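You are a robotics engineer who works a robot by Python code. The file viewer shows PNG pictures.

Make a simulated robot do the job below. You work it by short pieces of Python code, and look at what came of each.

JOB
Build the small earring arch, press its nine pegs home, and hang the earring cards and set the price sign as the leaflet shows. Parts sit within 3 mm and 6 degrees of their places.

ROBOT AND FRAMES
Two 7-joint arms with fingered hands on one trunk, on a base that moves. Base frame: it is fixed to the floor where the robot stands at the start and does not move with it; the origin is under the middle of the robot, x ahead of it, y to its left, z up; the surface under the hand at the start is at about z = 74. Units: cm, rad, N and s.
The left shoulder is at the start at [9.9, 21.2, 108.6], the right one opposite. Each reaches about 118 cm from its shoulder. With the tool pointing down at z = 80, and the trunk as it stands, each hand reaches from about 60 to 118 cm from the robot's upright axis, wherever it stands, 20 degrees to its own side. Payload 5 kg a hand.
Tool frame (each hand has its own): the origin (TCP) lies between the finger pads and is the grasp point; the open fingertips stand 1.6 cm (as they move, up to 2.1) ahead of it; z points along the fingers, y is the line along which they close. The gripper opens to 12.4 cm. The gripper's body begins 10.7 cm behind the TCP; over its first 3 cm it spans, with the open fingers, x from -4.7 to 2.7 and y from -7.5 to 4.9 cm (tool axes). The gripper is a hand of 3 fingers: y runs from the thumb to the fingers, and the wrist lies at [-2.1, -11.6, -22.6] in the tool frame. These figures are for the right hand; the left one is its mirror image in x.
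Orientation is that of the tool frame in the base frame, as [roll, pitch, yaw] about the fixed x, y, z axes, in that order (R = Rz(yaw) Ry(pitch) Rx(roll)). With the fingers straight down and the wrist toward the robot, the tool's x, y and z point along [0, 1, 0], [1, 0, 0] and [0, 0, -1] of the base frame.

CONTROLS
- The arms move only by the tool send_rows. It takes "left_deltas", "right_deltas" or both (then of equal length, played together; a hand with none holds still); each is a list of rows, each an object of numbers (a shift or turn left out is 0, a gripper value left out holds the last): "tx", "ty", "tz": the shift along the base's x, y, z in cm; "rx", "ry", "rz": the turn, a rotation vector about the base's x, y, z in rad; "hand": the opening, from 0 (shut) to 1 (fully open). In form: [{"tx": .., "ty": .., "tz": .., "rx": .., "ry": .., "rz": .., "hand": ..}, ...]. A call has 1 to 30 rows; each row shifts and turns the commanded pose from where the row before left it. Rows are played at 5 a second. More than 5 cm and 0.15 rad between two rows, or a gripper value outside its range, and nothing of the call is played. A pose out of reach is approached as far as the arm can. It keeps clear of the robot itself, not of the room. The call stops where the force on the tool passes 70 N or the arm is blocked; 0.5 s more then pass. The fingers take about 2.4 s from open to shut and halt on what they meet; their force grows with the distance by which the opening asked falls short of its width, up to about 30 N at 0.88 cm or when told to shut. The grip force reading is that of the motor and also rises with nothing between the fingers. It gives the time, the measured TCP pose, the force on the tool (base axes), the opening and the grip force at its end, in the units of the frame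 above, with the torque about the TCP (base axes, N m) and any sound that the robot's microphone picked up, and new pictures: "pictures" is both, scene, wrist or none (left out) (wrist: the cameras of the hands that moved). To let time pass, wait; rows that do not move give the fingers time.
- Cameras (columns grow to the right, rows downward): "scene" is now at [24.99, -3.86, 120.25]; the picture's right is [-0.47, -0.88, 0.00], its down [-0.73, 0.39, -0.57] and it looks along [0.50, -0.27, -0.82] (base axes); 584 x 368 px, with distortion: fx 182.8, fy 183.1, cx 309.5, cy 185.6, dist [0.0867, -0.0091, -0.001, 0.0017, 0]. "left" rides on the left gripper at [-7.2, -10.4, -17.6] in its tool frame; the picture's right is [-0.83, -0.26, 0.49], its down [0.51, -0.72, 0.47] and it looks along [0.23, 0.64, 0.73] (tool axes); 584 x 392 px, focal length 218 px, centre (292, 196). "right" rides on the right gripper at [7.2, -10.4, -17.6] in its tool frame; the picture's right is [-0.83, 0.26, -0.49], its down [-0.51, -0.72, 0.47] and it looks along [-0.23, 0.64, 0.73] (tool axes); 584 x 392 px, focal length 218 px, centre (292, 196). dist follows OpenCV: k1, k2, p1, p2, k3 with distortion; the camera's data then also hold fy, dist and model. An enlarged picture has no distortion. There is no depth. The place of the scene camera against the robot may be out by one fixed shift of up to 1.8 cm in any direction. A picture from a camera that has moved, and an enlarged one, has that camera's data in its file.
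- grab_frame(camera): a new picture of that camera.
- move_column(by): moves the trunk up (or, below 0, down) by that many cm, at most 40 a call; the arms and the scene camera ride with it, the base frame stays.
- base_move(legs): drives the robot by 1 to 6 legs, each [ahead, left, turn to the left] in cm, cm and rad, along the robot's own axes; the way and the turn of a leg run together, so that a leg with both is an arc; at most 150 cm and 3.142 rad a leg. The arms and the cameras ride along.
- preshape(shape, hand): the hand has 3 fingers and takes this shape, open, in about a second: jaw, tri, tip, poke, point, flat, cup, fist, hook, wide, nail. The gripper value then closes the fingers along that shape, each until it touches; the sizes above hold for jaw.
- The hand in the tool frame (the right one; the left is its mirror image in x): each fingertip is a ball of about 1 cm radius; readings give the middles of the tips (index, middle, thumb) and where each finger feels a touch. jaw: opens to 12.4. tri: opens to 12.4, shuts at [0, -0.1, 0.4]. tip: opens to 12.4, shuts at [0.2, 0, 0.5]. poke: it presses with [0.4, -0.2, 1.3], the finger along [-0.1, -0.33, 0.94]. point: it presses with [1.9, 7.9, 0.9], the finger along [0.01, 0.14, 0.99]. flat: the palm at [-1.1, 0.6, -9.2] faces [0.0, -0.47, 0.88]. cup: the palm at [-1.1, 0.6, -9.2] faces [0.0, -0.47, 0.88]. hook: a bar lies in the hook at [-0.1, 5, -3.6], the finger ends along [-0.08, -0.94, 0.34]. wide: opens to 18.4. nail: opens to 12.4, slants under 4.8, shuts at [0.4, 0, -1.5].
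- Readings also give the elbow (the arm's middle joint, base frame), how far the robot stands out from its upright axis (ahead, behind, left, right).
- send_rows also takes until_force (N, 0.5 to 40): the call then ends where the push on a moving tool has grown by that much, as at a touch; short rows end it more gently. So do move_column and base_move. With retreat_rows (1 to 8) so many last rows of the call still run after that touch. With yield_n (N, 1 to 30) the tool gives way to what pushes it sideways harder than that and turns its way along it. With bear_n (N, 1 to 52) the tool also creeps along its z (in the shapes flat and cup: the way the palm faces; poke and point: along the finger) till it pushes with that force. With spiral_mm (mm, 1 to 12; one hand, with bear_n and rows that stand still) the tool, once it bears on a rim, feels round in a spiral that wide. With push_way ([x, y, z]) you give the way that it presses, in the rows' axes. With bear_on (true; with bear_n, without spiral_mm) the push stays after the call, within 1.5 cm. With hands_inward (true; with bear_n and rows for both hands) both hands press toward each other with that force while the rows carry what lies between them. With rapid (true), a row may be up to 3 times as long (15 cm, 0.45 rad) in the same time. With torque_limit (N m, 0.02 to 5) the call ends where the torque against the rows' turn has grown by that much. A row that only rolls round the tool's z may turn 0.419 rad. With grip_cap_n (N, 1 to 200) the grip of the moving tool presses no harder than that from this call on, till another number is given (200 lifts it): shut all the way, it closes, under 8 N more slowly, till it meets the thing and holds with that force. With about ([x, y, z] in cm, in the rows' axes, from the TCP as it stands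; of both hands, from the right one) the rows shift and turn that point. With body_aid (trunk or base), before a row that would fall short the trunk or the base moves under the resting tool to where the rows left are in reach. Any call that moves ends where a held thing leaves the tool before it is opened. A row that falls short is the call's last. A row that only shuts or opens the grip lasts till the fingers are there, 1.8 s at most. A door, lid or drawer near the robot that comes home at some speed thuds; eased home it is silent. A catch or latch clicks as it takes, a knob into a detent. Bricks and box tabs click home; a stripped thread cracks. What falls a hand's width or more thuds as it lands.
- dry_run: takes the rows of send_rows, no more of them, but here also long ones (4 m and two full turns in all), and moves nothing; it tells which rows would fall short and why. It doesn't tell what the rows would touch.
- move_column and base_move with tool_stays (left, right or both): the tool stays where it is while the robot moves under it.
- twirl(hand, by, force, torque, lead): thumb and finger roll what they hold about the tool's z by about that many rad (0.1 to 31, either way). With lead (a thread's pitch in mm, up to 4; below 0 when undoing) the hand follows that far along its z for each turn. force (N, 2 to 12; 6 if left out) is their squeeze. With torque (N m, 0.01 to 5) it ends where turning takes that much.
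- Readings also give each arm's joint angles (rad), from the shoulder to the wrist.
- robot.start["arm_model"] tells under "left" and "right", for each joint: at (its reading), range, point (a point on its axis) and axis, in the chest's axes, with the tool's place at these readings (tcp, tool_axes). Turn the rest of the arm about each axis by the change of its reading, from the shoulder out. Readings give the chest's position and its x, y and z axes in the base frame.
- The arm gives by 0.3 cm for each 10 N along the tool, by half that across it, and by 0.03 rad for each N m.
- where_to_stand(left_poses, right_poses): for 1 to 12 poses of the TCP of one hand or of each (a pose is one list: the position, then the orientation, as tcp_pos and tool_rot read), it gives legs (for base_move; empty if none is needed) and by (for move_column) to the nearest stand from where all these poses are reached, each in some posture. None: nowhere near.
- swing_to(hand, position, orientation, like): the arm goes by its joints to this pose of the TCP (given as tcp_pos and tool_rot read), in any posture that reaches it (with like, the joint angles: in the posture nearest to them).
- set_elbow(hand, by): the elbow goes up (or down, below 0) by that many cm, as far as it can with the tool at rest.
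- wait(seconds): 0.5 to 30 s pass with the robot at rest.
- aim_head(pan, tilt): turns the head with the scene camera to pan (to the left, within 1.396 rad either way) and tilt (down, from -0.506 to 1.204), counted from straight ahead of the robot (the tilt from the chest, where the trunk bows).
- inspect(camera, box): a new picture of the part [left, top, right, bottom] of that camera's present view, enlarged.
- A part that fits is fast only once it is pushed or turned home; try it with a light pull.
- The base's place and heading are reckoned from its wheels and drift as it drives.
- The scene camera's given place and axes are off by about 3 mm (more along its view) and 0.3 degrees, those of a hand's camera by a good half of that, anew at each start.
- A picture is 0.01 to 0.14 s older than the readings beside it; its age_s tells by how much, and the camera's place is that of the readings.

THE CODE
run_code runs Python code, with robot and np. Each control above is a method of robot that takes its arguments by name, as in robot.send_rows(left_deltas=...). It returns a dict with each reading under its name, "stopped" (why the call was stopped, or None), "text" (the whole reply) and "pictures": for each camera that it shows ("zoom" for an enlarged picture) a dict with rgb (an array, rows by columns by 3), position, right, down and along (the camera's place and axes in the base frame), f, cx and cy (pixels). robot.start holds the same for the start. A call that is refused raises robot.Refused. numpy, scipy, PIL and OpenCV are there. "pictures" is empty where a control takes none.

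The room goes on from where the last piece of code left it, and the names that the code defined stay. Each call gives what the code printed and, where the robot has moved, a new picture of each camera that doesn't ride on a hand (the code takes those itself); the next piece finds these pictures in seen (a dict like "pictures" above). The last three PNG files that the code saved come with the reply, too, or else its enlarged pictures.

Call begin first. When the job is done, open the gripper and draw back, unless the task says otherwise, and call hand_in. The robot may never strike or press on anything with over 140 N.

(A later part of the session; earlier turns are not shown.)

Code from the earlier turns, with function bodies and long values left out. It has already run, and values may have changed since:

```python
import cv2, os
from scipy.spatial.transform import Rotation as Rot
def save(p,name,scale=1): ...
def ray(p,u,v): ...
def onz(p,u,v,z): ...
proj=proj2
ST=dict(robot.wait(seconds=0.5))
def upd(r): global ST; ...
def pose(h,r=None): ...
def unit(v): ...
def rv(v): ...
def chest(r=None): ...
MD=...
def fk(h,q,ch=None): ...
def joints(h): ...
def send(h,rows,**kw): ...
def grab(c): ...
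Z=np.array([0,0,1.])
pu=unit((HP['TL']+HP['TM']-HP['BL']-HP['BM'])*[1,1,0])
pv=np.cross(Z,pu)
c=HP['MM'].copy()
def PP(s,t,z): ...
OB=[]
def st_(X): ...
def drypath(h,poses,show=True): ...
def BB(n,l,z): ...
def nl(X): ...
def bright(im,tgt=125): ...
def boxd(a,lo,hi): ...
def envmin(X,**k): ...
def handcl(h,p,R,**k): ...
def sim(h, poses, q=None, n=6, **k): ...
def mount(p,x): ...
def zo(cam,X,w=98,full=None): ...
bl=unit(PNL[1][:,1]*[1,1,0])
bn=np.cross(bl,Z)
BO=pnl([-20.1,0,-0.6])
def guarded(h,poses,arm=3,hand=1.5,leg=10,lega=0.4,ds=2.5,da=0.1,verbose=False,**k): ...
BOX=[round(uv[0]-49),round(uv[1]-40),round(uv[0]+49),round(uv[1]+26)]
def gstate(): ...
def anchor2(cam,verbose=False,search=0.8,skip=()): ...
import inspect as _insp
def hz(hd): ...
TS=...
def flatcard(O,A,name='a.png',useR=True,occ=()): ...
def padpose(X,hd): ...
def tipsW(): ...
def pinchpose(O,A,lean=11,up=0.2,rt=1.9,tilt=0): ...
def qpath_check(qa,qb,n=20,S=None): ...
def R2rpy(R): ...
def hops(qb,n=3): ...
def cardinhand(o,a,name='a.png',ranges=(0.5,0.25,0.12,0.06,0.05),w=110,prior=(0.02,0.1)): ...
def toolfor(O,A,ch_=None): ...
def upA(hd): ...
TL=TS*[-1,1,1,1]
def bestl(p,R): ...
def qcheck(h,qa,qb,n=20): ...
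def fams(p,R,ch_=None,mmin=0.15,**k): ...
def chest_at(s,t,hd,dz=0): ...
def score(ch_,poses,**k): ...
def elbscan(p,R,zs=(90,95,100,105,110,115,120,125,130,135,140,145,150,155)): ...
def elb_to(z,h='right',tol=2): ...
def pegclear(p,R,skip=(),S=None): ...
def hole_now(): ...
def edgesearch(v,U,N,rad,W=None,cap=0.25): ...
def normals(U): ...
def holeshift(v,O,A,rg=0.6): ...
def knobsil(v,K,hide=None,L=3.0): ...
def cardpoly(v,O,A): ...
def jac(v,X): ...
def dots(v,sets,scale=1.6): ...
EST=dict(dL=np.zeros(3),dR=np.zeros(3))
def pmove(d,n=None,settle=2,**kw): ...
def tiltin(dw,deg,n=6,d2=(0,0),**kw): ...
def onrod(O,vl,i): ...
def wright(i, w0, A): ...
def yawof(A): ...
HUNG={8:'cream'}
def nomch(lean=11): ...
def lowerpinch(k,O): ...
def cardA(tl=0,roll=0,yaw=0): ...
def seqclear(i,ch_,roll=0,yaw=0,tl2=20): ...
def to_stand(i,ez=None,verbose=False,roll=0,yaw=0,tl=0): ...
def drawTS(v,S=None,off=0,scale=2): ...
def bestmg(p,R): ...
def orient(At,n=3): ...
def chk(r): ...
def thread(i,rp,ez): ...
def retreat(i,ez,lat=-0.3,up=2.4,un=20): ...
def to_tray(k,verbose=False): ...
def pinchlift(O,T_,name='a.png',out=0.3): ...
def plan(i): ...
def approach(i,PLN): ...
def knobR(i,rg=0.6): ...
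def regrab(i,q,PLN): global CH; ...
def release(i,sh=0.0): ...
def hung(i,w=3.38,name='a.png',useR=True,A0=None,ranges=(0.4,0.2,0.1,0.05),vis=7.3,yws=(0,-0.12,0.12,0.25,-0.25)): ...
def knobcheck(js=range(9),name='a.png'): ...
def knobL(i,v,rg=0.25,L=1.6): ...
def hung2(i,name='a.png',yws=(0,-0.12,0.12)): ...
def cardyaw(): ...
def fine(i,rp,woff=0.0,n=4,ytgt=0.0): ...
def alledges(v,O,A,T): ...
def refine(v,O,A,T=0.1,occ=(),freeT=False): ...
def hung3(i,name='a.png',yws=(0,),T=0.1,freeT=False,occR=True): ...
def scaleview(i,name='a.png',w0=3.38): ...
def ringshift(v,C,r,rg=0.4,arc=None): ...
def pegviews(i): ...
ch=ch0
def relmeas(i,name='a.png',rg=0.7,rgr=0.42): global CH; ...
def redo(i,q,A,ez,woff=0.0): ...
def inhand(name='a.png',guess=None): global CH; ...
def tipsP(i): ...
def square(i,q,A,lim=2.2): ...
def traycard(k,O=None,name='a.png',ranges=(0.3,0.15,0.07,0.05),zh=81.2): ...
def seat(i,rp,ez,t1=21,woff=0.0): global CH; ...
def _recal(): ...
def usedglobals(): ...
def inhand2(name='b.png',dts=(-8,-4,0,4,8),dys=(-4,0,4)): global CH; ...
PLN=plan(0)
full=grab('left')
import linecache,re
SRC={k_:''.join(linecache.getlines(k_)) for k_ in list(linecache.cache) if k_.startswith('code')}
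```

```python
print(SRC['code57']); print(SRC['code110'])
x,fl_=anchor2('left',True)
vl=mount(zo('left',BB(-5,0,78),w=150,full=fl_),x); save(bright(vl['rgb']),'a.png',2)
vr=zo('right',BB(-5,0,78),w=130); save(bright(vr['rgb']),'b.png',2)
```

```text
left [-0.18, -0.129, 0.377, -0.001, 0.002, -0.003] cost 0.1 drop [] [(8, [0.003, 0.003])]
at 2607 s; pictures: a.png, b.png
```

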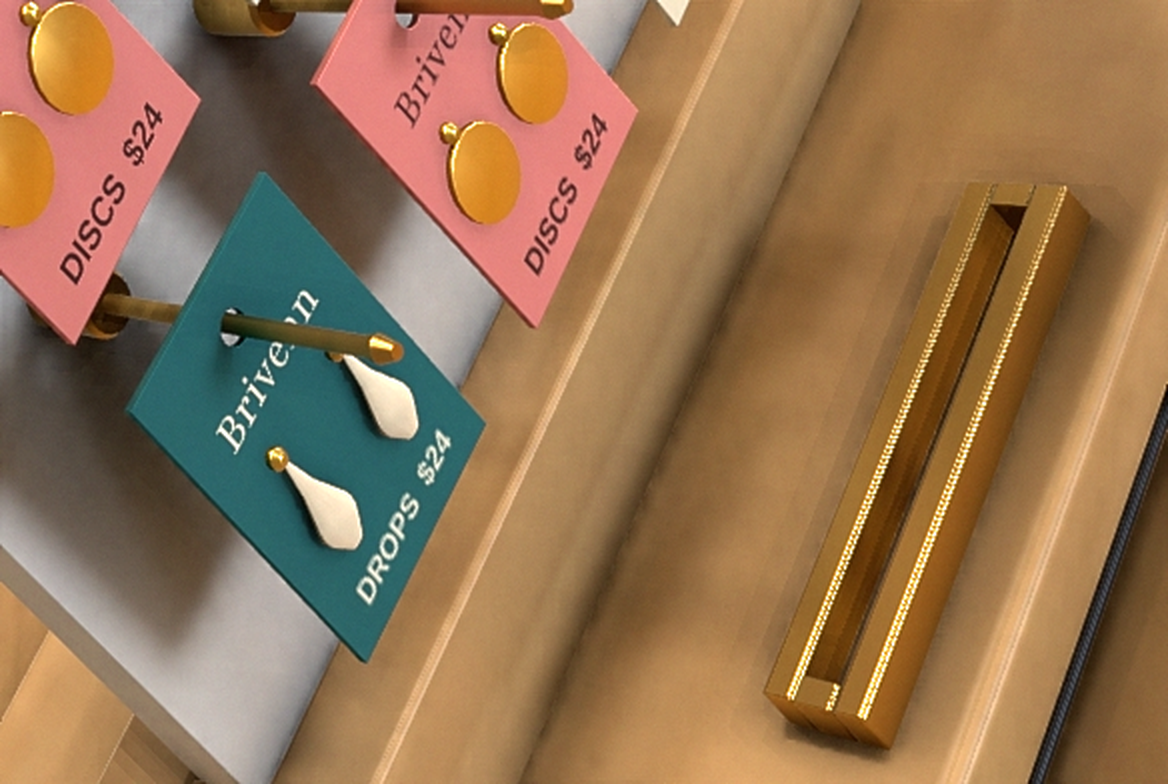

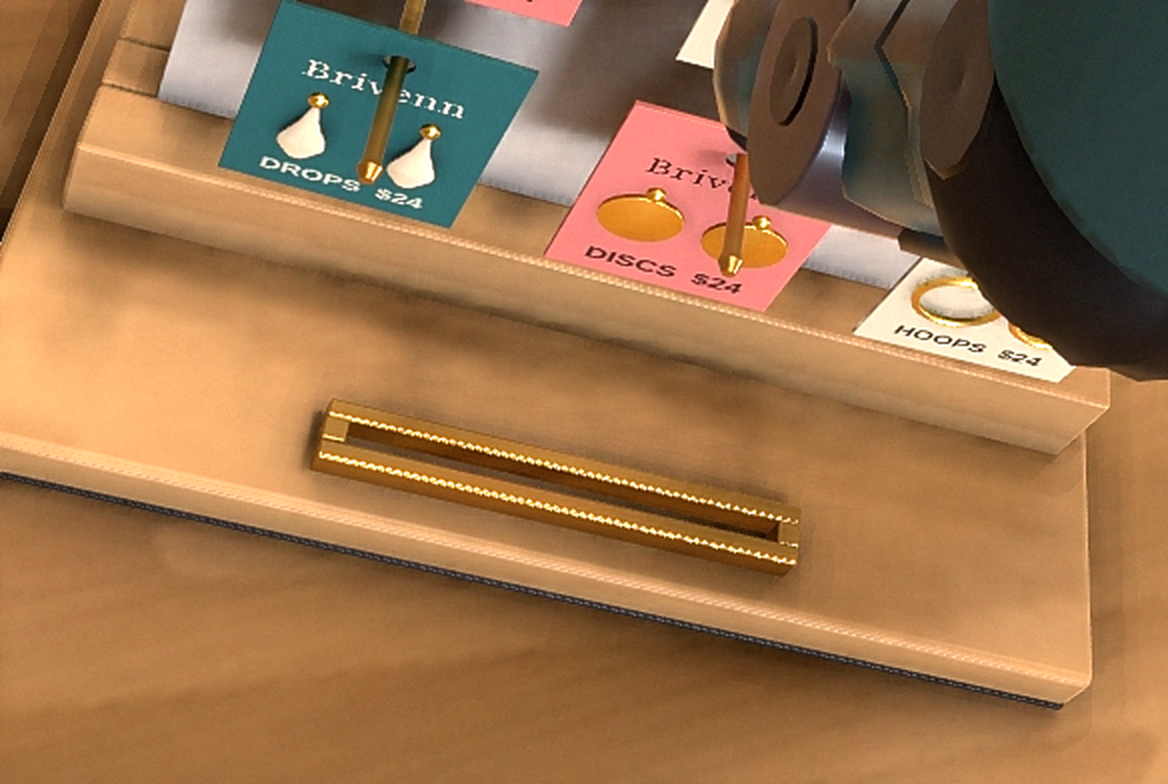

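```python
vrA=dict(vr); vrA['position']=vr['position']-EST['dR']
for nm,u,z_ in [('blk ftr',(1108,402),79.85),('blk ftl',(78,145),79.85),('blk fbr',(1058,452),76.35),('blk fbl',(65,205),76.35),('plate ftr',(1088,683),76.35),('slot bl',(350,420),77.5),('slot fl',(346,441),77.5),('slot br',(778,520),77.5),('slot fr',(778,541),77.5)]:
    print(nm,np.round(nl(onz(vrA,u[0]/2,u[1]/2,z_)),2))
for nm,u,z_ in [('slot bl',(808,672),77.5),('slot fl',(843,680),77.5),('slot br',(992,204),77.5),('slot fr',(1028,207),77.5),('blk top edge',(600,335),79.85),('blk bottom',(700,375),76.35),('hold bot fl',(888,748),76.35),('hold top fl',(862,718),77.5)]:
    print('L',nm,np.round(nl(onz(vl,u[0]/2,u[1]/2,z_)),2))
```

```text
blk ftr [ -1.97 -13.97  79.85]
blk ftl [-2.25 13.79 79.85]
blk fbr [ -1.94 -14.16  76.35]
blk fbl [-2.06 13.73 76.35]
plate ftr [ -7.61 -14.94  76.35]
slot bl [-6.    5.48 77.5 ]
slot fl [-6.49  5.45 77.5 ]
slot br [-5.94 -5.68 77.5 ]
slot fr [-6.43 -5.73 77.5 ]
L slot bl [-6.23  5.33 77.5 ]
L slot fl [-6.69  5.31 77.5 ]
L slot br [-6.17 -5.81 77.5 ]
L slot fr [-6.67 -5.79 77.5 ]
L blk top edge [-2.61  0.08 79.85]
L blk bottom [-2.29 -1.52 76.35]
L hold bot fl [-6.96  5.84 76.35]
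L hold top fl [-7.1   5.94 77.5 ]
at 2607 s; pictures: none, as the robot has not moved
```

```python
def denseTS():
    ch_=[(0,1),(1,2),(2,3),(3,4),(4,5),(5,6),(7,8),(8,9),(9,10),(10,11),(11,12),(12,13),(14,15),(15,16),(16,17),(17,18),(18,19)]
    return np.vstack([TS]+[(TS[a_]+TS[b_])[None]/2 for a_,b_ in ch_])
TSD=denseTS()
def standcl(Xn,rad):
    # Xn: points in (n,l,z)
    D={}
    D['card']=np.min([boxd(Xn,[-4.7-0.2*k_,l_-2.8,83.85+9.5*k_],[-4.0,l_+2.8,91.45+9.5*k_]) for l_ in(-7.8,0,7.8) for k_ in range(3)],0)
    D['peg']=np.min([boxd(Xn,[-6.85-0.2*k_,l_-0.27,90.1+9.5*k_],[0,l_+0.27,90.65+9.5*k_]) for l_ in(-7.8,0,7.8) for k_ in range(3)],0)
    D['block']=boxd(Xn,[-2.2,-14,74],[2.2,14,79.85]);D['plate']=boxd(Xn,[-8,-15,74],[8,15,76.35]);D['holder']=boxd(Xn,[-7.2,-6.2,74],[-5.6,6.2,77.5])
    D['panel']=boxd(Xn,[-0.8,-12.5,74],[0.6,12.5,126]);D['table']=Xn[:,2]-74.2
    return {k_:float((d_-rad).min()) for k_,d_ in D.items()}
NB=np.stack([bn,bl,Z],1)
def signR(phi,skew=0.0):
    # tool axes in (n,l,z); phi: hand laid over to the right (deg); skew: extra lean of the hand away from the panel
    yv=unit(np.array([0.13,0.987,0.095]));zt=unit(np.array([0,0,1.])-yv*yv[2]);xt=np.cross(yv,zt);T=np.stack([xt,yv,zt],1)
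    ph=np.radians(phi);zw=np.array([0,np.sin(ph),-np.cos(ph)]);yw=np.array([1.,0,0]);xw=np.cross(yw,zw)
    return rv(xw*np.radians(-skew))@np.stack([xw,yw,zw],1)@T.T
PINC=np.array([0.17,-0.05,0.48])
print(signR(0,10)[:,2])
for skew in (0,8):
  for phi in (0,30,45,55,65,70,75,80,85,90):
    out=[]
    for lp,dz in ((-4.6,0.8),(-4.6,1.6)):
        R_=signR(phi,skew);S_=TSD.copy();S_[:,1]+=np.where(S_[:,2]>-8,np.sign(S_[:,1])*0.17,0);m={}
        for zb in (77.8,77.1,76.4):
            p_=np.array([-6.42,lp,zb+4.5-dz])-R_@PINC;D=standcl(S_[:,:3]@R_.T+p_,S_[:,3])
            for k_,d_ in D.items(): m[k_]=min(m.get(k_,99),d_)
        out.append({k_:round(d_,1) for k_,d_ in m.items() if d_<1.5})
    print(skew,phi,out,'wrist',(p_+R_@[-2.1,-11.6,-22.6]).round(1))
```

```text
[ 0.27  0.   -0.96]
0 0 [{'card': -1.2, 'peg': -0.6, 'panel': 0.8}, {'card': -1.2, 'peg': -0.5, 'block': 1.4, 'holder': 0.8, 'panel': 0.8}] wrist [-20.3  -5.3 101.2]
0 30 [{'card': -1.2, 'peg': -0.5, 'panel': 0.8}, {'card': -1.2, 'peg': -0.3, 'block': 1.1, 'holder': 0.8, 'panel': 0.8}] wrist [-20.3 -16.2  97.9]
0 45 [{'card': -0.8, 'block': 0.7, 'panel': 0.8}, {'card': -0.6, 'block': -0.0, 'holder': 0.8, 'panel': 0.8}] wrist [-20.3 -20.6  94.2]
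0 55 [{'card': -0.8, 'block': -0.1, 'panel': 0.8}, {'card': -0.5, 'block': -0.6, 'holder': 0.8, 'panel': 0.8}] wrist [-20.3 -22.9  91.2]
0 65 [{'card': -0.6, 'block': -0.6, 'panel': 0.8}, {'card': -0.4, 'block': -0.6, 'holder': 0.8, 'panel': 0.8}] wrist [-20.3 -24.7  87.9]
0 70 [{'card': -0.4, 'block': -0.6, 'panel': 0.8}, {'card': -0.3, 'block': -0.6, 'plate': 1.1, 'holder': 0.8, 'panel': 0.8}] wrist [-20.3 -25.4  86.1]
0 75 [{'card': -0.4, 'block': -0.6, 'plate': 1.4, 'panel': 0.8}, {'card': 0.1, 'block': -0.6, 'plate': 0.6, 'holder': 0.8, 'panel': 0.8}] wrist [-20.3 -25.9  84.2]
0 80 [{'card': -0.1, 'block': -0.6, 'plate': 1.0, 'panel': 0.8}, {'card': 0.6, 'block': -0.6, 'plate': 0.2, 'holder': 0.8, 'panel': 0.8}] wrist [-20.3 -26.3  82.4]
0 85 [{'card': 0.4, 'block': -0.6, 'plate': 0.6, 'panel': 0.8}, {'card': 1.1, 'block': -0.6, 'plate': -0.2, 'holder': 0.8, 'panel': 0.8}] wrist [-20.3 -26.4  80.5]
0 90 [{'card': 0.8, 'block': -0.6, 'plate': 0.2, 'panel': 0.8}, {'block': -0.6, 'plate': -0.6, 'holder': 0.8, 'panel': 0.8, 'table': 1.0}] wrist [-20.3 -26.5  78.6]
8 0 [{'card': -1.5, 'peg': -0.6, 'holder': 1.4, 'panel': 1.5}, {'card': -1.5, 'peg': -0.5, 'holder': 0.7, 'panel': 1.5}] wrist [-23.2  -5.3  99. ]
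8 30 [{'card': -1.5, 'peg': -0.6, 'holder': 1.5, 'panel': 1.5}, {'card': -1.5, 'peg': -0.2, 'holder': 0.7, 'panel': 1.5}] wrist [-23.2 -15.1  96. ]
8 45 [{'card': -1.5, 'block': 1.3, 'holder': 1.5, 'panel': 1.5}, {'card': -1.5, 'block': 0.6, 'holder': 0.7, 'panel': 1.5}] wrist [-23.2 -19.1  92.7]
8 55 [{'card': -1.4, 'block': 0.5, 'panel': 1.5}, {'card': -1.4, 'block': 0.1, 'holder': 0.7, 'panel': 1.5}] wrist [-23.2 -21.2  90. ]
8 65 [{'card': -1.3, 'block': 0.1, 'panel': 1.5}, {'card': -1.2, 'block': 0.1, 'holder': 0.8, 'panel': 1.5}] wrist [-23.2 -22.8  87. ]
8 70 [{'card': -1.3, 'block': 0.1, 'panel': 1.5}, {'card': -0.7, 'block': 0.1, 'plate': 1.2, 'holder': 0.8, 'panel': 1.5}] wrist [-23.2 -23.4  85.3]
8 75 [{'card': -0.9, 'block': 0.1, 'panel': 1.5}, {'card': -0.1, 'block': 0.1, 'plate': 0.8, 'holder': 0.8, 'panel': 1.5}] wrist [-23.2 -23.8  83.7]
8 80 [{'card': -0.4, 'block': 0.1, 'plate': 1.1, 'panel': 1.5}, {'card': 0.4, 'block': 0.1, 'plate': 0.3, 'holder': 0.8, 'panel': 1.5}] wrist [-23.2 -24.1  82. ]
8 85 [{'card': 0.2, 'block': 0.1, 'plate': 0.6, 'panel': 1.5}, {'card': 1.0, 'block': 0.1, 'plate': -0.2, 'holder': 0.8, 'panel': 1.5}] wrist [-23.2 -24.3  80.3]
8 90 [{'card': 0.7, 'block': 0.1, 'plate': 0.2, 'panel': 1.5}, {'block': 0.1, 'plate': -0.6, 'holder': 0.8, 'panel': 1.5, 'table': 1.0}] wrist [-23.2 -24.3  78.6]
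at 2607 s; pictures: none, as the robot has not moved
```

```python
print(ch[0] if isinstance(ch,tuple) else ch, chest()[0])
def endR(nv,lv,al,side=+1):
    # fingers lean al deg from straight down toward nv; side=+1: thumb on the right
    a_=np.radians(al);z_=nv*np.sin(a_)-Z*np.cos(a_);y_=lv*side;return np.stack([np.cross(y_,z_),y_,z_],1)
for side in (1,-1):
    for al in (30,40,50,60):
        print(side,al)
        print('   tray',fams(PP(-23.6,-51.7,79.3),endR(pu,pv,al,side),mmin=0.05,pegs=False))
        print('   slot',fams(BB(-6.42,0,80.3),endR(bn,bl,al,side),mmin=0.05))
```

```text
[-15.04   2.2  134.06] [-14.76   2.2  133.72]
1 30
   tray [('A', [-0.41, 0.87, 0.77, 1.3, 1.9, -1.38, -2.4], 0.6, 13.2, 'Ez', np.float64(95.0), np.float64(138.0)), ('B', [0.64, 1.7, -1.54, 1.3, 0.27, 0.96, -0.06], 0.86, 13.2, 'Ez', np.float64(95.0), np.float64(138.0))]
   slot [('A', [1.09, 0.2, -1.29, 1.54, 0.16, -1.12, 0.24], 0.6, 3.2, 'Ez', np.float64(90.0), np.float64(101.0))]
1 40
   tray [('A', [-0.26, 0.7, 0.92, 1.31, 1.75, -1.49, -2.51], 0.49, 13.1, 'Ez', np.float64(93.0), np.float64(137.0)), ('B', [0.52, 1.7, -1.52, 1.31, 0.54, 1.01, -0.38], 0.87, 13.1, 'Ez', np.float64(93.0), np.float64(137.0))]
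   slot [('A', [1.24, 0.2, -1.56, 1.54, 0.07, -1.17, 0.46], 0.6, 4.8, 'Ez', np.float64(89.0), np.float64(123.0)), ('B', [0.5, -0.27, -0.51, 1.54, 2.73, 0.99, 2.53], 0.13, 8.0, 'Ez', np.float64(89.0), np.float64(90.0))]
1 50
   tray [('A', [-0.55, 1.73, -0.74, 1.3, -2.17, -1.22, 2.4], 0.6, 13.1, 'Ez', np.float64(92.0), np.float64(135.0)), ('B', [0.31, 1.67, -1.42, 1.3, 0.78, 1.12, -0.65], 0.88, 13.1, 'Ez', np.float64(92.0), np.float64(135.0))]
   slot [('A', [1.2, 0.17, -1.58, 1.52, -0.12, -1.24, 0.43], 0.57, 7.3, 'Ez', np.float64(89.0), np.float64(131.0)), ('B', [0.56, -0.14, -0.71, 1.52, 2.6, 0.98, 2.76], 0.24, 10.5, 'Ez', np.float64(89.0), np.float64(131.0))]
1 60
   tray [('A', [-0.24, 1.63, -0.97, 1.27, -2.17, -1.28, 2.27], 0.69, 13.3, 'Ez', np.float64(91.0), np.float64(133.0)), ('B', [0.26, 1.62, -1.43, 1.27, 0.92, 1.25, -0.85], 0.75, 13.3, 'Ez', np.float64(91.0), np.float64(133.0))]
   slot [('A', [1.14, 0.13, -1.58, 1.48, -0.31, -1.3, 0.38], 0.53, 9.6, 'Ez', np.float64(88.0), np.float64(129.0)), ('B', [0.49, -0.19, -0.68, 1.48, 2.34, 0.86, 2.77], 0.21, 9.5, 'Ez', np.float64(88.0), np.float64(129.0))]
-1 30
   tray [('A', [-0.52, 0.62, 0.67, 1.89, 0.15, -1.01, 1.93], 0.62, 13.1, 'Ez', np.float64(86.0), np.float64(142.0))]
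   slot []
-1 40
   tray [('A', [-0.52, 0.53, 0.68, 1.88, 0.05, -0.83, 2.02], 0.63, 13.1, 'Ez', np.float64(86.0), np.float64(139.0))]
   slot []
-1 50
   tray [('A', [-0.47, 0.42, 0.71, 1.85, -0.05, -0.63, 2.07], 0.66, 13.4, 'Ez', np.float64(86.0), np.float64(136.0)), ('B', [0.48, -0.07, 1.53, 1.85, -2.72, 0.93, -2.77], 0.14, 12.6, 'Ez', np.float64(86.0), np.float64(136.0))]
   slot []
-1 60
   tray [('A', [-0.43, 0.35, 0.72, 1.8, -0.22, -0.44, 2.25], 0.72, 13.7, 'Ez', np.float64(86.0), np.float64(133.0)), ('B', [-0.79, 0.81, 0.42, 1.8, 2.49, 0.72, 0.12], 0.37, 13.7, 'Ez', np.float64(86.0), np.float64(133.0))]
   slot []
at 2607 s; pictures: none, as the robot has not moved
```

```python
pp,RR=pose('right');print(nl(pp))
RS=endR(bn,bl,45,1)
w_=Rot.from_matrix(RS@RR.T).as_rotvec();print(np.linalg.norm(w_))
PS=[(BB(-19,-2,110),RR),(BB(-22,-6,104),rv(w_*0.5)@RR),(BB(-22,-4,96),RS),(BB(-16,0,88),RS)]
for k_ in range(1,5): o_=sim('right',PS[:k_]);print(o_)
print(drypath('right',PS))
```

```text
[-14.34   5.29 111.68]
1.8158855542923114
{'arm': 14.8, 'hand': 6.4, 'mg': 0.09, 'err': 0.0, 'q': array([ 2.07, -0.1 , -1.83,  1.75,  1.12, -1.92,  2.61])}
{'arm': 14.8, 'hand': 6.4, 'mg': 0.09, 'err': 0.0, 'q': array([ 2.18, -0.17, -2.06,  1.95,  0.93, -1.7 ,  2.03])}
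{'arm': 14.8, 'hand': 6.4, 'mg': 0.09, 'err': 0.0, 'q': array([ 2.23, -0.28, -2.29,  1.93,  0.71, -1.27,  1.41])}
{'arm': 10.7, 'hand': 6.4, 'mg': 0.09, 'err': 0.0, 'q': array([ 2.09, -0.29, -2.42,  1.72,  0.61, -1.15,  1.4 ])}
every row is in reach
True
at 2607 s; pictures: scene
```

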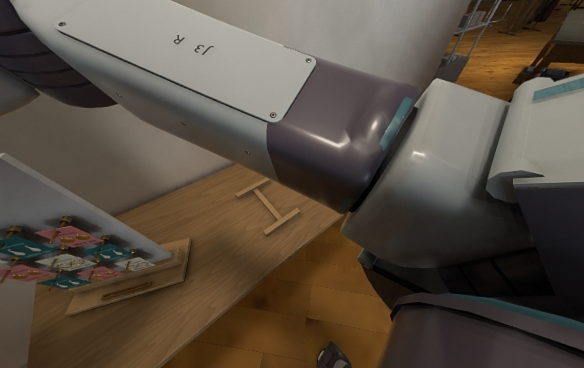

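```python
guarded('right',PS[:3],arm=4,hand=3,leg=8,lega=0.35,verbose=True); elb_to(108,tol=3)
guarded('right',PS[3:],arm=4,hand=3,leg=8,lega=0.35,verbose=True)
r=send('right',[{'hand':0.89},{},{}]);r=upd(robot.wait(seconds=1.0));gstate();print(ST['right_fingertips'])
full=grab('left'); save(cv2.resize(bright(full['rgb']),None,fx=2,fy=2),'a.png')
fr=grab('right'); save(cv2.resize(bright(fr['rgb']),None,fx=2,fy=2),'b.png')
```

```text
[ 1.99 -0.11 -1.76  1.63  1.01 -1.95  2.47] (13.7, 7.6) pred 14.8
   [ 1.97 -0.08 -1.75  1.75  1.02 -2.01  2.55] (14.1, 9.4) pred 13.9
   [ 1.94 -0.08 -1.78  1.81  0.91 -2.    2.3 ] (14.3, 10.2) pred 14.8
   [ 1.89 -0.06 -1.8   1.89  0.74 -2.01  2.01] (14.1, 11.6) pred 14.7
   [ 1.8  -0.04 -1.79  1.94  0.58 -2.    1.71] (14.8, 13.1) pred 14.4
   [ 1.8  -0.03 -1.85  1.94  0.5  -1.87  1.45] (14.9, 14.4) pred 14.7
   [ 1.8  -0.02 -1.9   1.94  0.46 -1.72  1.2 ] (14.2, 15.4) pred 14.5
   [ 1.82 -0.02 -1.97  1.92  0.45 -1.56  0.97] (13.1, 16.7) pred 13.4
elbow [29.75, -16.52, 109.65] [ 1.35  0.07 -1.57  1.92  0.09 -1.7   0.47]
   [ 1.32  0.1  -1.59  1.83  0.07 -1.58  0.46] (12.1, 13.6) pred 12.1
   [ 1.3   0.1  -1.61  1.71  0.04 -1.46  0.48] (10.2, 10.9) pred 10.1
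  op 11.26 gf 0.1 None [0.07, 6.25, 0.57] [0.02, -6.55, 0.39] [0.46, -0.05, 0.03] z 87.62
[[0.07, 6.25, 0.57], [-1.21, -0.47, -5.65], [0.02, -6.55, 0.39]]
at 2623 s; pictures: scene, a.png, b.png
```

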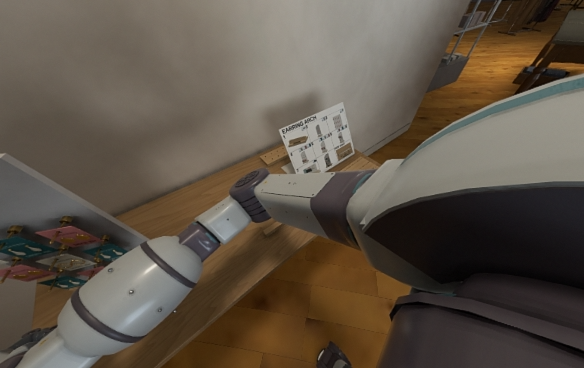

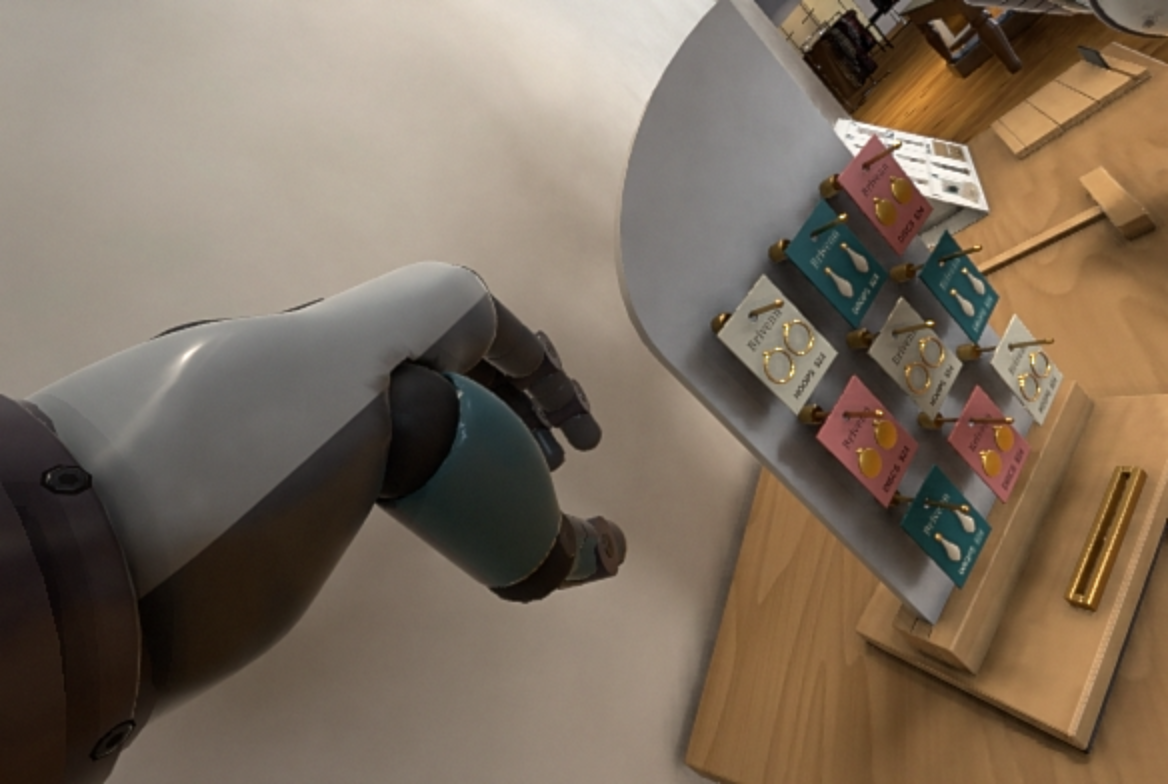

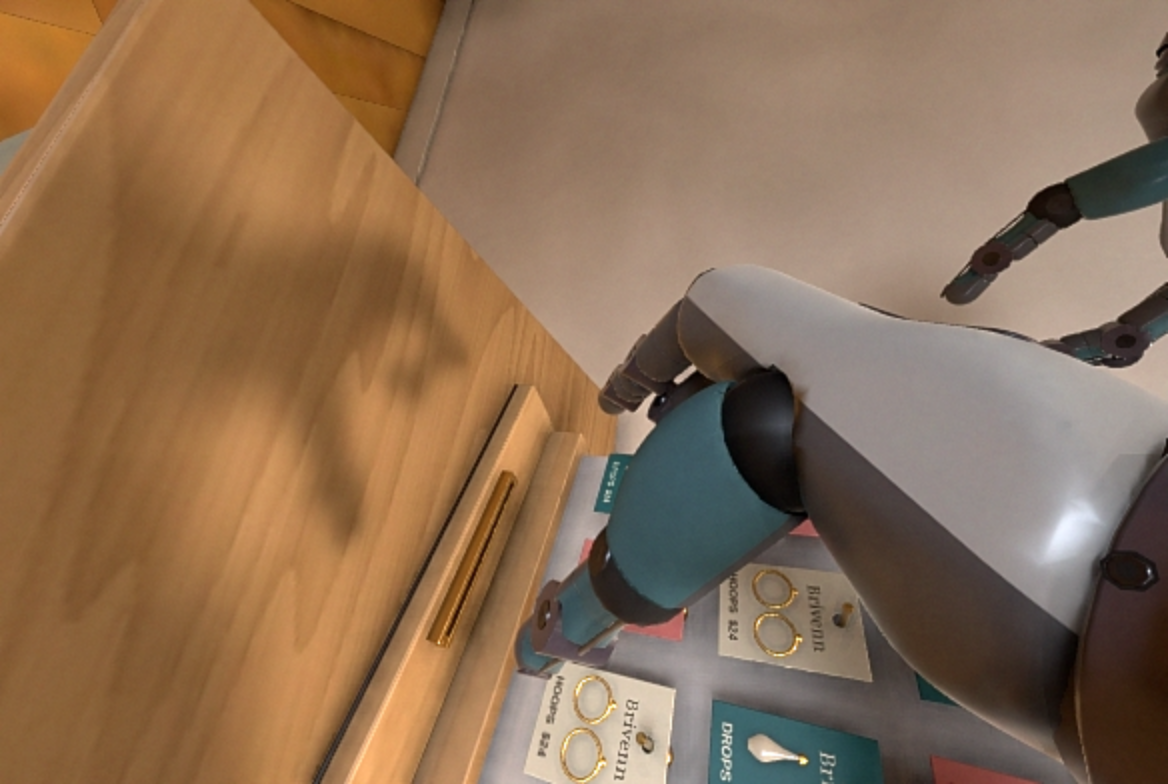

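```python
pl,Rl=pose('left');g_=grab('left');CAMT=Rl.T@(g_['position']-pl);CAMR=Rl.T@np.stack([g_['right'],g_['down'],g_['along']],1)
def camview(p,R):
    Rc=R@CAMR;return dict(position=p+R@CAMT,right=Rc[:,0],down=Rc[:,1],along=Rc[:,2],f=217.8,cx=292,cy=196)
tg_=np.array([BB(-6.4,6,77),BB(-6.4,-6,77),BB(-16,6.5,88),BB(-6.4,0,86)])
rng_=np.random.default_rng(1);C_=[]
for _ in range(4000):
    cp_=BB(rng_.uniform(-13,-7),rng_.uniform(27,36),rng_.uniform(93,106));w_=rng_.normal(0,0.35,3);R_=rv(w_)@Rl;p_=cp_-R_@CAMT
    uv=proj(camview(p_,R_),tg_)
    if not((uv[:,0]>385).all() and (uv[:,0]<545).all() and (uv[:,1]>35).all() and (uv[:,1]<355).all()): continue
    hc=(envmin(TL[:,:3]@R_.T+p_)-TL[:,3]).min()
    if hc<6: continue
    C_.append((np.linalg.norm(w_)*8+np.linalg.norm(cp_-BB(-6.4,0,78))*0.5+abs(nl(cp_)[0]+8)*0.7,p_,R_,hc))
C_.sort(key=lambda t:t[0]);print(len(C_))
for s0_,p_,R_,hc in C_[:6]:
    print(round(s0_,1),nl(p_).round(1),nl(p_+R_@CAMT).round(1),round(hc,1),proj(camview(p_,R_),tg_).round(0).tolist(),sim('left',[(p_,R_)]))
```

```text
13
27.3 [ 1.5 22.2 85.5] [-11.2  33.   99.2] 7.2 [[409.0, 198.0], [414.0, 155.0], [509.0, 104.0], [403.0, 122.0]] {'arm': 11.2, 'hand': 7.3, 'mg': 0.28, 'err': 9.7, 'q': array([ 1.38,  0.42, -0.67,  0.46,  1.72, -1.73, -1.65])}
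27.3 [ 6.6 21.9 93.1] [ -7.5  35.1 102.7] 8.0 [[459.0, 195.0], [436.0, 155.0], [522.0, 81.0], [419.0, 130.0]] {'arm': 9.4, 'hand': 6.9, 'mg': 0.18, 'err': 10.5, 'q': array([ 1.44,  0.39, -0.57,  0.46,  1.72, -1.83, -1.94])}
27.4 [ 1.9 24.  86.1] [-12.5  32.7  99.7] 8.8 [[427.0, 183.0], [434.0, 136.0], [535.0, 77.0], [419.0, 103.0]] {'arm': 9.4, 'hand': 8.0, 'mg': 0.03, 'err': 8.9, 'q': array([ 1.54,  0.31, -0.76,  0.06,  1.75, -1.67, -1.9 ])}
27.8 [ 1.6 24.6 85.6] [-12.6  32.6  99.8] 8.7 [[412.0, 157.0], [414.0, 109.0], [504.0, 39.0], [396.0, 78.0]] {'arm': 11.5, 'hand': 7.9, 'mg': 0.18, 'err': 7.2, 'q': array([ 1.41,  0.44, -0.8 ,  0.46,  1.76, -1.58, -1.81])}
28.3 [ 0.9 27.  85.2] [-10.4  33.6 102.3] 9.5 [[413.0, 160.0], [425.0, 114.0], [535.0, 75.0], [421.0, 80.0]] {'arm': 11.0, 'hand': 8.4, 'mg': 0.28, 'err': 9.4, 'q': array([ 1.44,  0.44, -0.82,  0.46,  1.64, -1.6 , -1.56])}
28.6 [ 1.9 20.9 90.1] [-12.4  34.4  98.9] 6.4 [[432.0, 248.0], [434.0, 206.0], [514.0, 153.0], [415.0, 174.0]] {'arm': 13.2, 'hand': 7.0, 'mg': 0.14, 'err': 10.5, 'q': array([ 1.35,  0.41, -0.44,  0.46,  1.79, -1.86, -1.66])}
at 2623 s; pictures: none, as the robot has not moved
```

```python
qL0=joints('left');rng_=np.random.default_rng(2);C_=[];lo_,hi_=MD['left']['rng'].T
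def lscore(qq):
    p_,R_,P_,_=fk('left',qq);cv_=camview(p_,R_);uv=proj(cv_,tg_);cp_=nl(cv_['position'])
    pen=(np.maximum(385-uv[:,0],0)+np.maximum(uv[:,0]-540,0)+np.maximum(40-uv[:,1],0)+np.maximum(uv[:,1]-350,0)).sum()*0.1
    hc=(envmin(TL[:,:3]@R_.T+p_)-TL[:,3]).min();mg=np.minimum(qq-lo_,hi_-qq).min()
    rh=np.linalg.norm((TL[:,:3]@R_.T+p_)-BB(-12,4,86),axis=1).min()
    return pen+5*max(0,7-hc)+60*max(0,0.3-mg)+30*max(0,0.6-qq[3])+3*max(0,15-rh)+3*max(0,24-cp_[1])+0.4*np.linalg.norm(cp_-[-6.4,0,78])+0.7*abs(cp_[0]+8)+3*np.linalg.norm(qq-qL0)
from scipy.optimize import minimize
for k_ in range(6):
    s0_=minimize(lscore,qL0+rng_.normal(0,0.15,7),method='Nelder-Mead',options=dict(maxfev=2500,xatol=1e-3,fatol=1e-2,adaptive=True));C_.append((s0_.fun,s0_.x))
C_.sort(key=lambda t:t[0])
for s0_,qq in C_:
    p_,R_,_,_=fk('left',qq);cv_=camview(p_,R_);print(round(s0_,1),qq.round(2),nl(p_).round(1),nl(cv_['position']).round(1),proj(cv_,tg_).round(0).tolist(),qcheck('left',qL0,qq)[:2])
print(qL0)
```

```text
22.6 [ 1.54  0.51 -1.22  0.6   1.71 -1.28 -1.36] [-2.6 25.9 89.5] [-13.2  24.  108.2] [[411.0, 138.0], [441.0, 68.0], [540.0, 85.0], [429.0, 48.0]] (10.2, 5.9)
22.7 [ 1.48  0.46 -0.9   0.6   1.42 -1.37 -1.45] [-1.3 26.5 91.1] [-12.7  24.5 109.3] [[415.0, 128.0], [436.0, 56.0], [540.0, 64.0], [424.0, 40.0]] (9.4, 7.0)
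23.4 [ 1.46  0.53 -1.    0.6   1.61 -1.34 -1.11] [-5.1 25.3 88.7] [-14.4  24.  108.1] [[414.0, 171.0], [464.0, 115.0], [540.0, 158.0], [456.0, 92.0]] (12.9, 7.9)
24.0 [ 1.27  0.5  -0.65  0.6   1.62 -1.3  -1.53] [-3.8 23.5 83.2] [-18.9  24.6  98.5] [[413.0, 153.0], [452.0, 86.0], [538.0, 40.0], [419.0, 50.0]] (15.0, 7.0)
25.1 [ 1.14  0.53 -0.5   0.7   1.83 -1.24 -1.64] [-3.1 22.5 84.4] [-21.9  24.   94.9] [[441.0, 177.0], [489.0, 110.0], [540.0, 40.0], [436.0, 75.0]] (18.3, 7.0)
27.0 [ 1.05  0.59 -0.38  0.92  1.8  -1.18 -1.67] [-3.6 23.8 89.7] [-23.6  24.   97.8] [[470.0, 174.0], [509.0, 98.0], [540.0, 53.0], [446.0, 80.0]] (20.1, 7.0)
[ 1.19  0.84 -0.56  1.19  2.13 -1.17 -1.42]
at 2623 s; pictures: none, as the robot has not moved
```

```python
qq=C_[1][1];PL4,RL4,_,_=fk('left',qq)
print(sim('left',[(PL4,RL4)]),drypath('left',[(PL4,RL4)]))
guarded('left',[(PL4,RL4)],arm=5,hand=4,leg=8,lega=0.25,verbose=True);upd(robot.wait(seconds=1.0));print(nl(pose('left')[0]),nl(pose('right')[0]),chest()[0])
LASTL=None
full=grab('left'); save(cv2.resize(bright(full['rgb']),None,fx=2,fy=2),'a.png')
vl=zo('left',pose('right')[0]-Z*1,w=150);save(bright(vl['rgb']),'b.png',2)
```

```text
every row is in reach
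{'arm': 9.6, 'hand': 7.8, 'mg': 0.57, 'err': 0.0, 'q': array([ 1.52,  0.49, -1.05,  0.6 ,  1.55, -1.32, -1.45])} True
   [ 1.28  0.79 -0.67  1.1   1.96 -1.23 -1.4 ] (23.3, 8.2) pred 23.7
   [ 1.36  0.74 -0.8   1.    1.82 -1.26 -1.38] (19.6, 8.0) pred 19.5
   [ 1.44  0.64 -0.91  0.85  1.66 -1.31 -1.39] (14.9, 7.9) pred 14.8
   [ 1.51  0.48 -1.01  0.59  1.52 -1.34 -1.46] (9.5, 8.0) pred 9.6
[-1.08 26.66 91.07] [-16.12   0.11  87.62] [-14.88   2.12 133.67]
at 2628 s; pictures: scene, a.png, b.png
```

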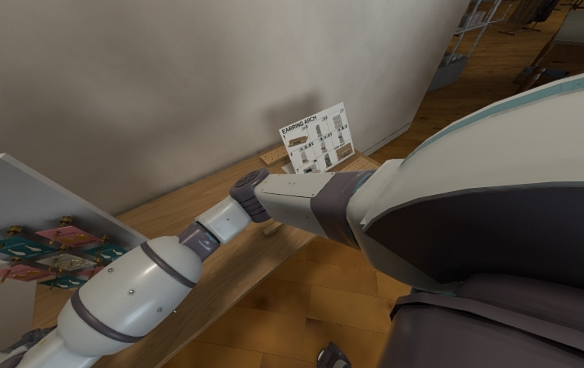

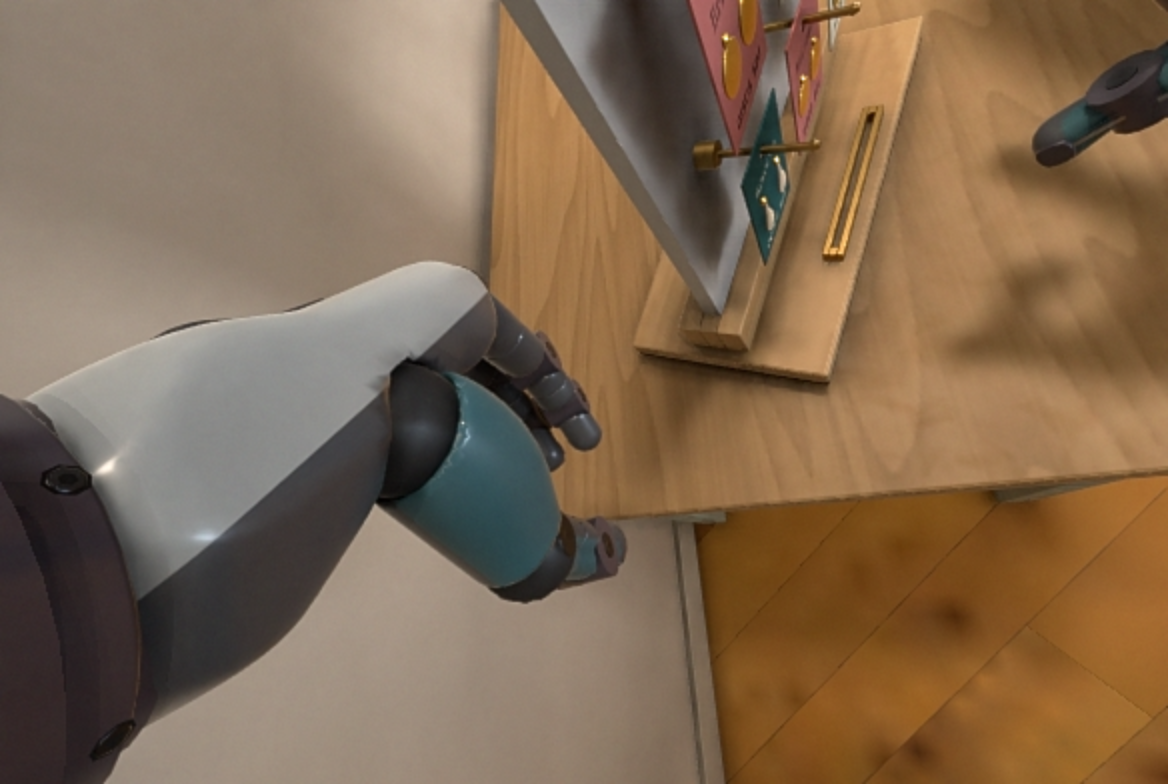

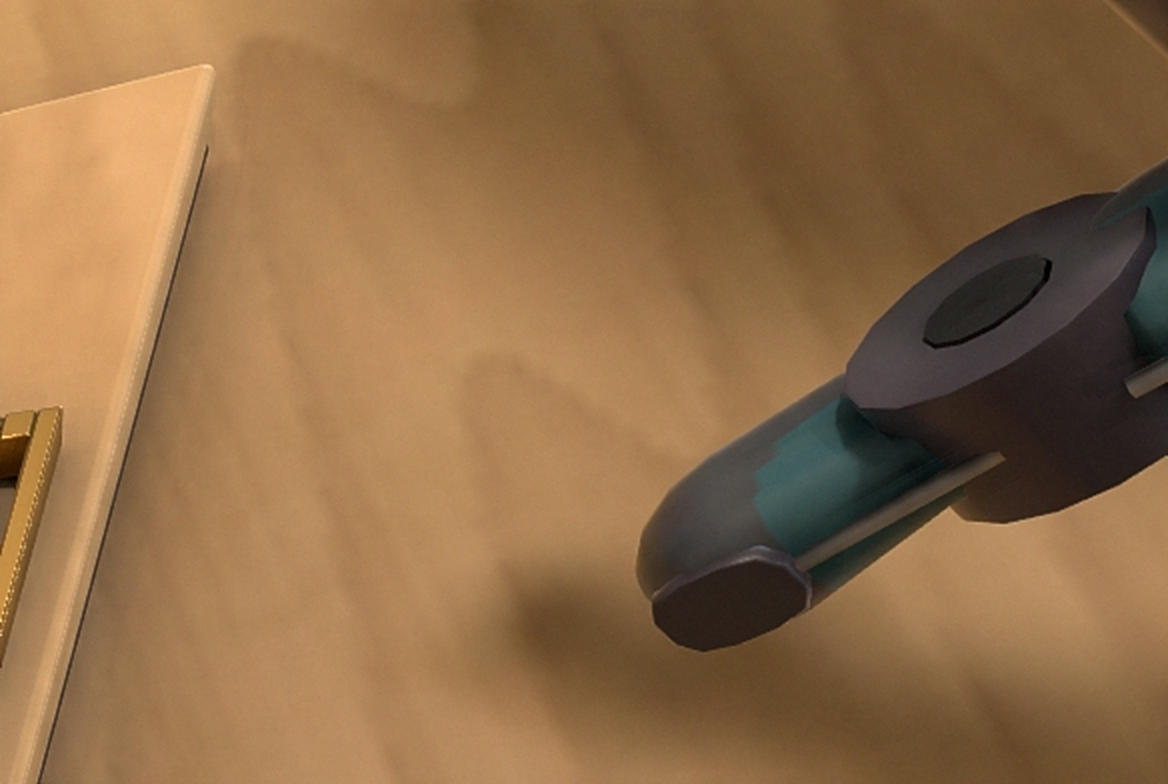

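```python
pp,RR=pose('right');T_=np.array(ST['right_fingertips']);print(T_)
def ontool(v,u,x0):
    o,d=ray(v,*u);o=RR.T@(o-pp);d=RR.T@d;return (o+d*(x0-o[0])/d[0]).round(2)
print('index DIP',ontool(vl,(988/2,300/2),-0.95),'tip proj',proj(vl,pp+RR@T_[0])*2)
vt=zo('right',pp+RR@(T_[2]+[0,0,-2]),w=130);vi=zo('right',pp+RR@(T_[0]+[0,0,-2]),w=98)
t_=np.arange(24)*np.pi/12
def ball(v,C,r=1.0):
    d=unit(C-v['position']);a1=unit(np.cross(d,Z));a2=np.cross(d,a1);return proj(v,C+r*(np.cos(t_)[:,None]*a1+np.sin(t_)[:,None]*a2))
save(np.hstack([dots(vt,[(ball(vt,pp+RR@T_[2]),(0,255,0))],1.0),dots(vi,[(ball(vi,pp+RR@T_[0]),(0,255,0))],1.0)]),'a.png')
vls=zo('left',BB(-6.4,0,77.5),w=130);vrs=zo('right',BB(-6.4,0,77.5),w=140)
save(bright(vls['rgb']),'b.png',2.5);save(bright(vrs['rgb']),'c.png',2.5)
```

```text
[[ 0.07  6.25  0.57]
 [-1.21 -0.47 -5.65]
 [ 0.02 -6.55  0.39]]
index DIP [-0.95  5.77 -1.8 ] tip proj [[743.14 548.62]]
at 2628 s; pictures: a.png, b.png, c.png
```

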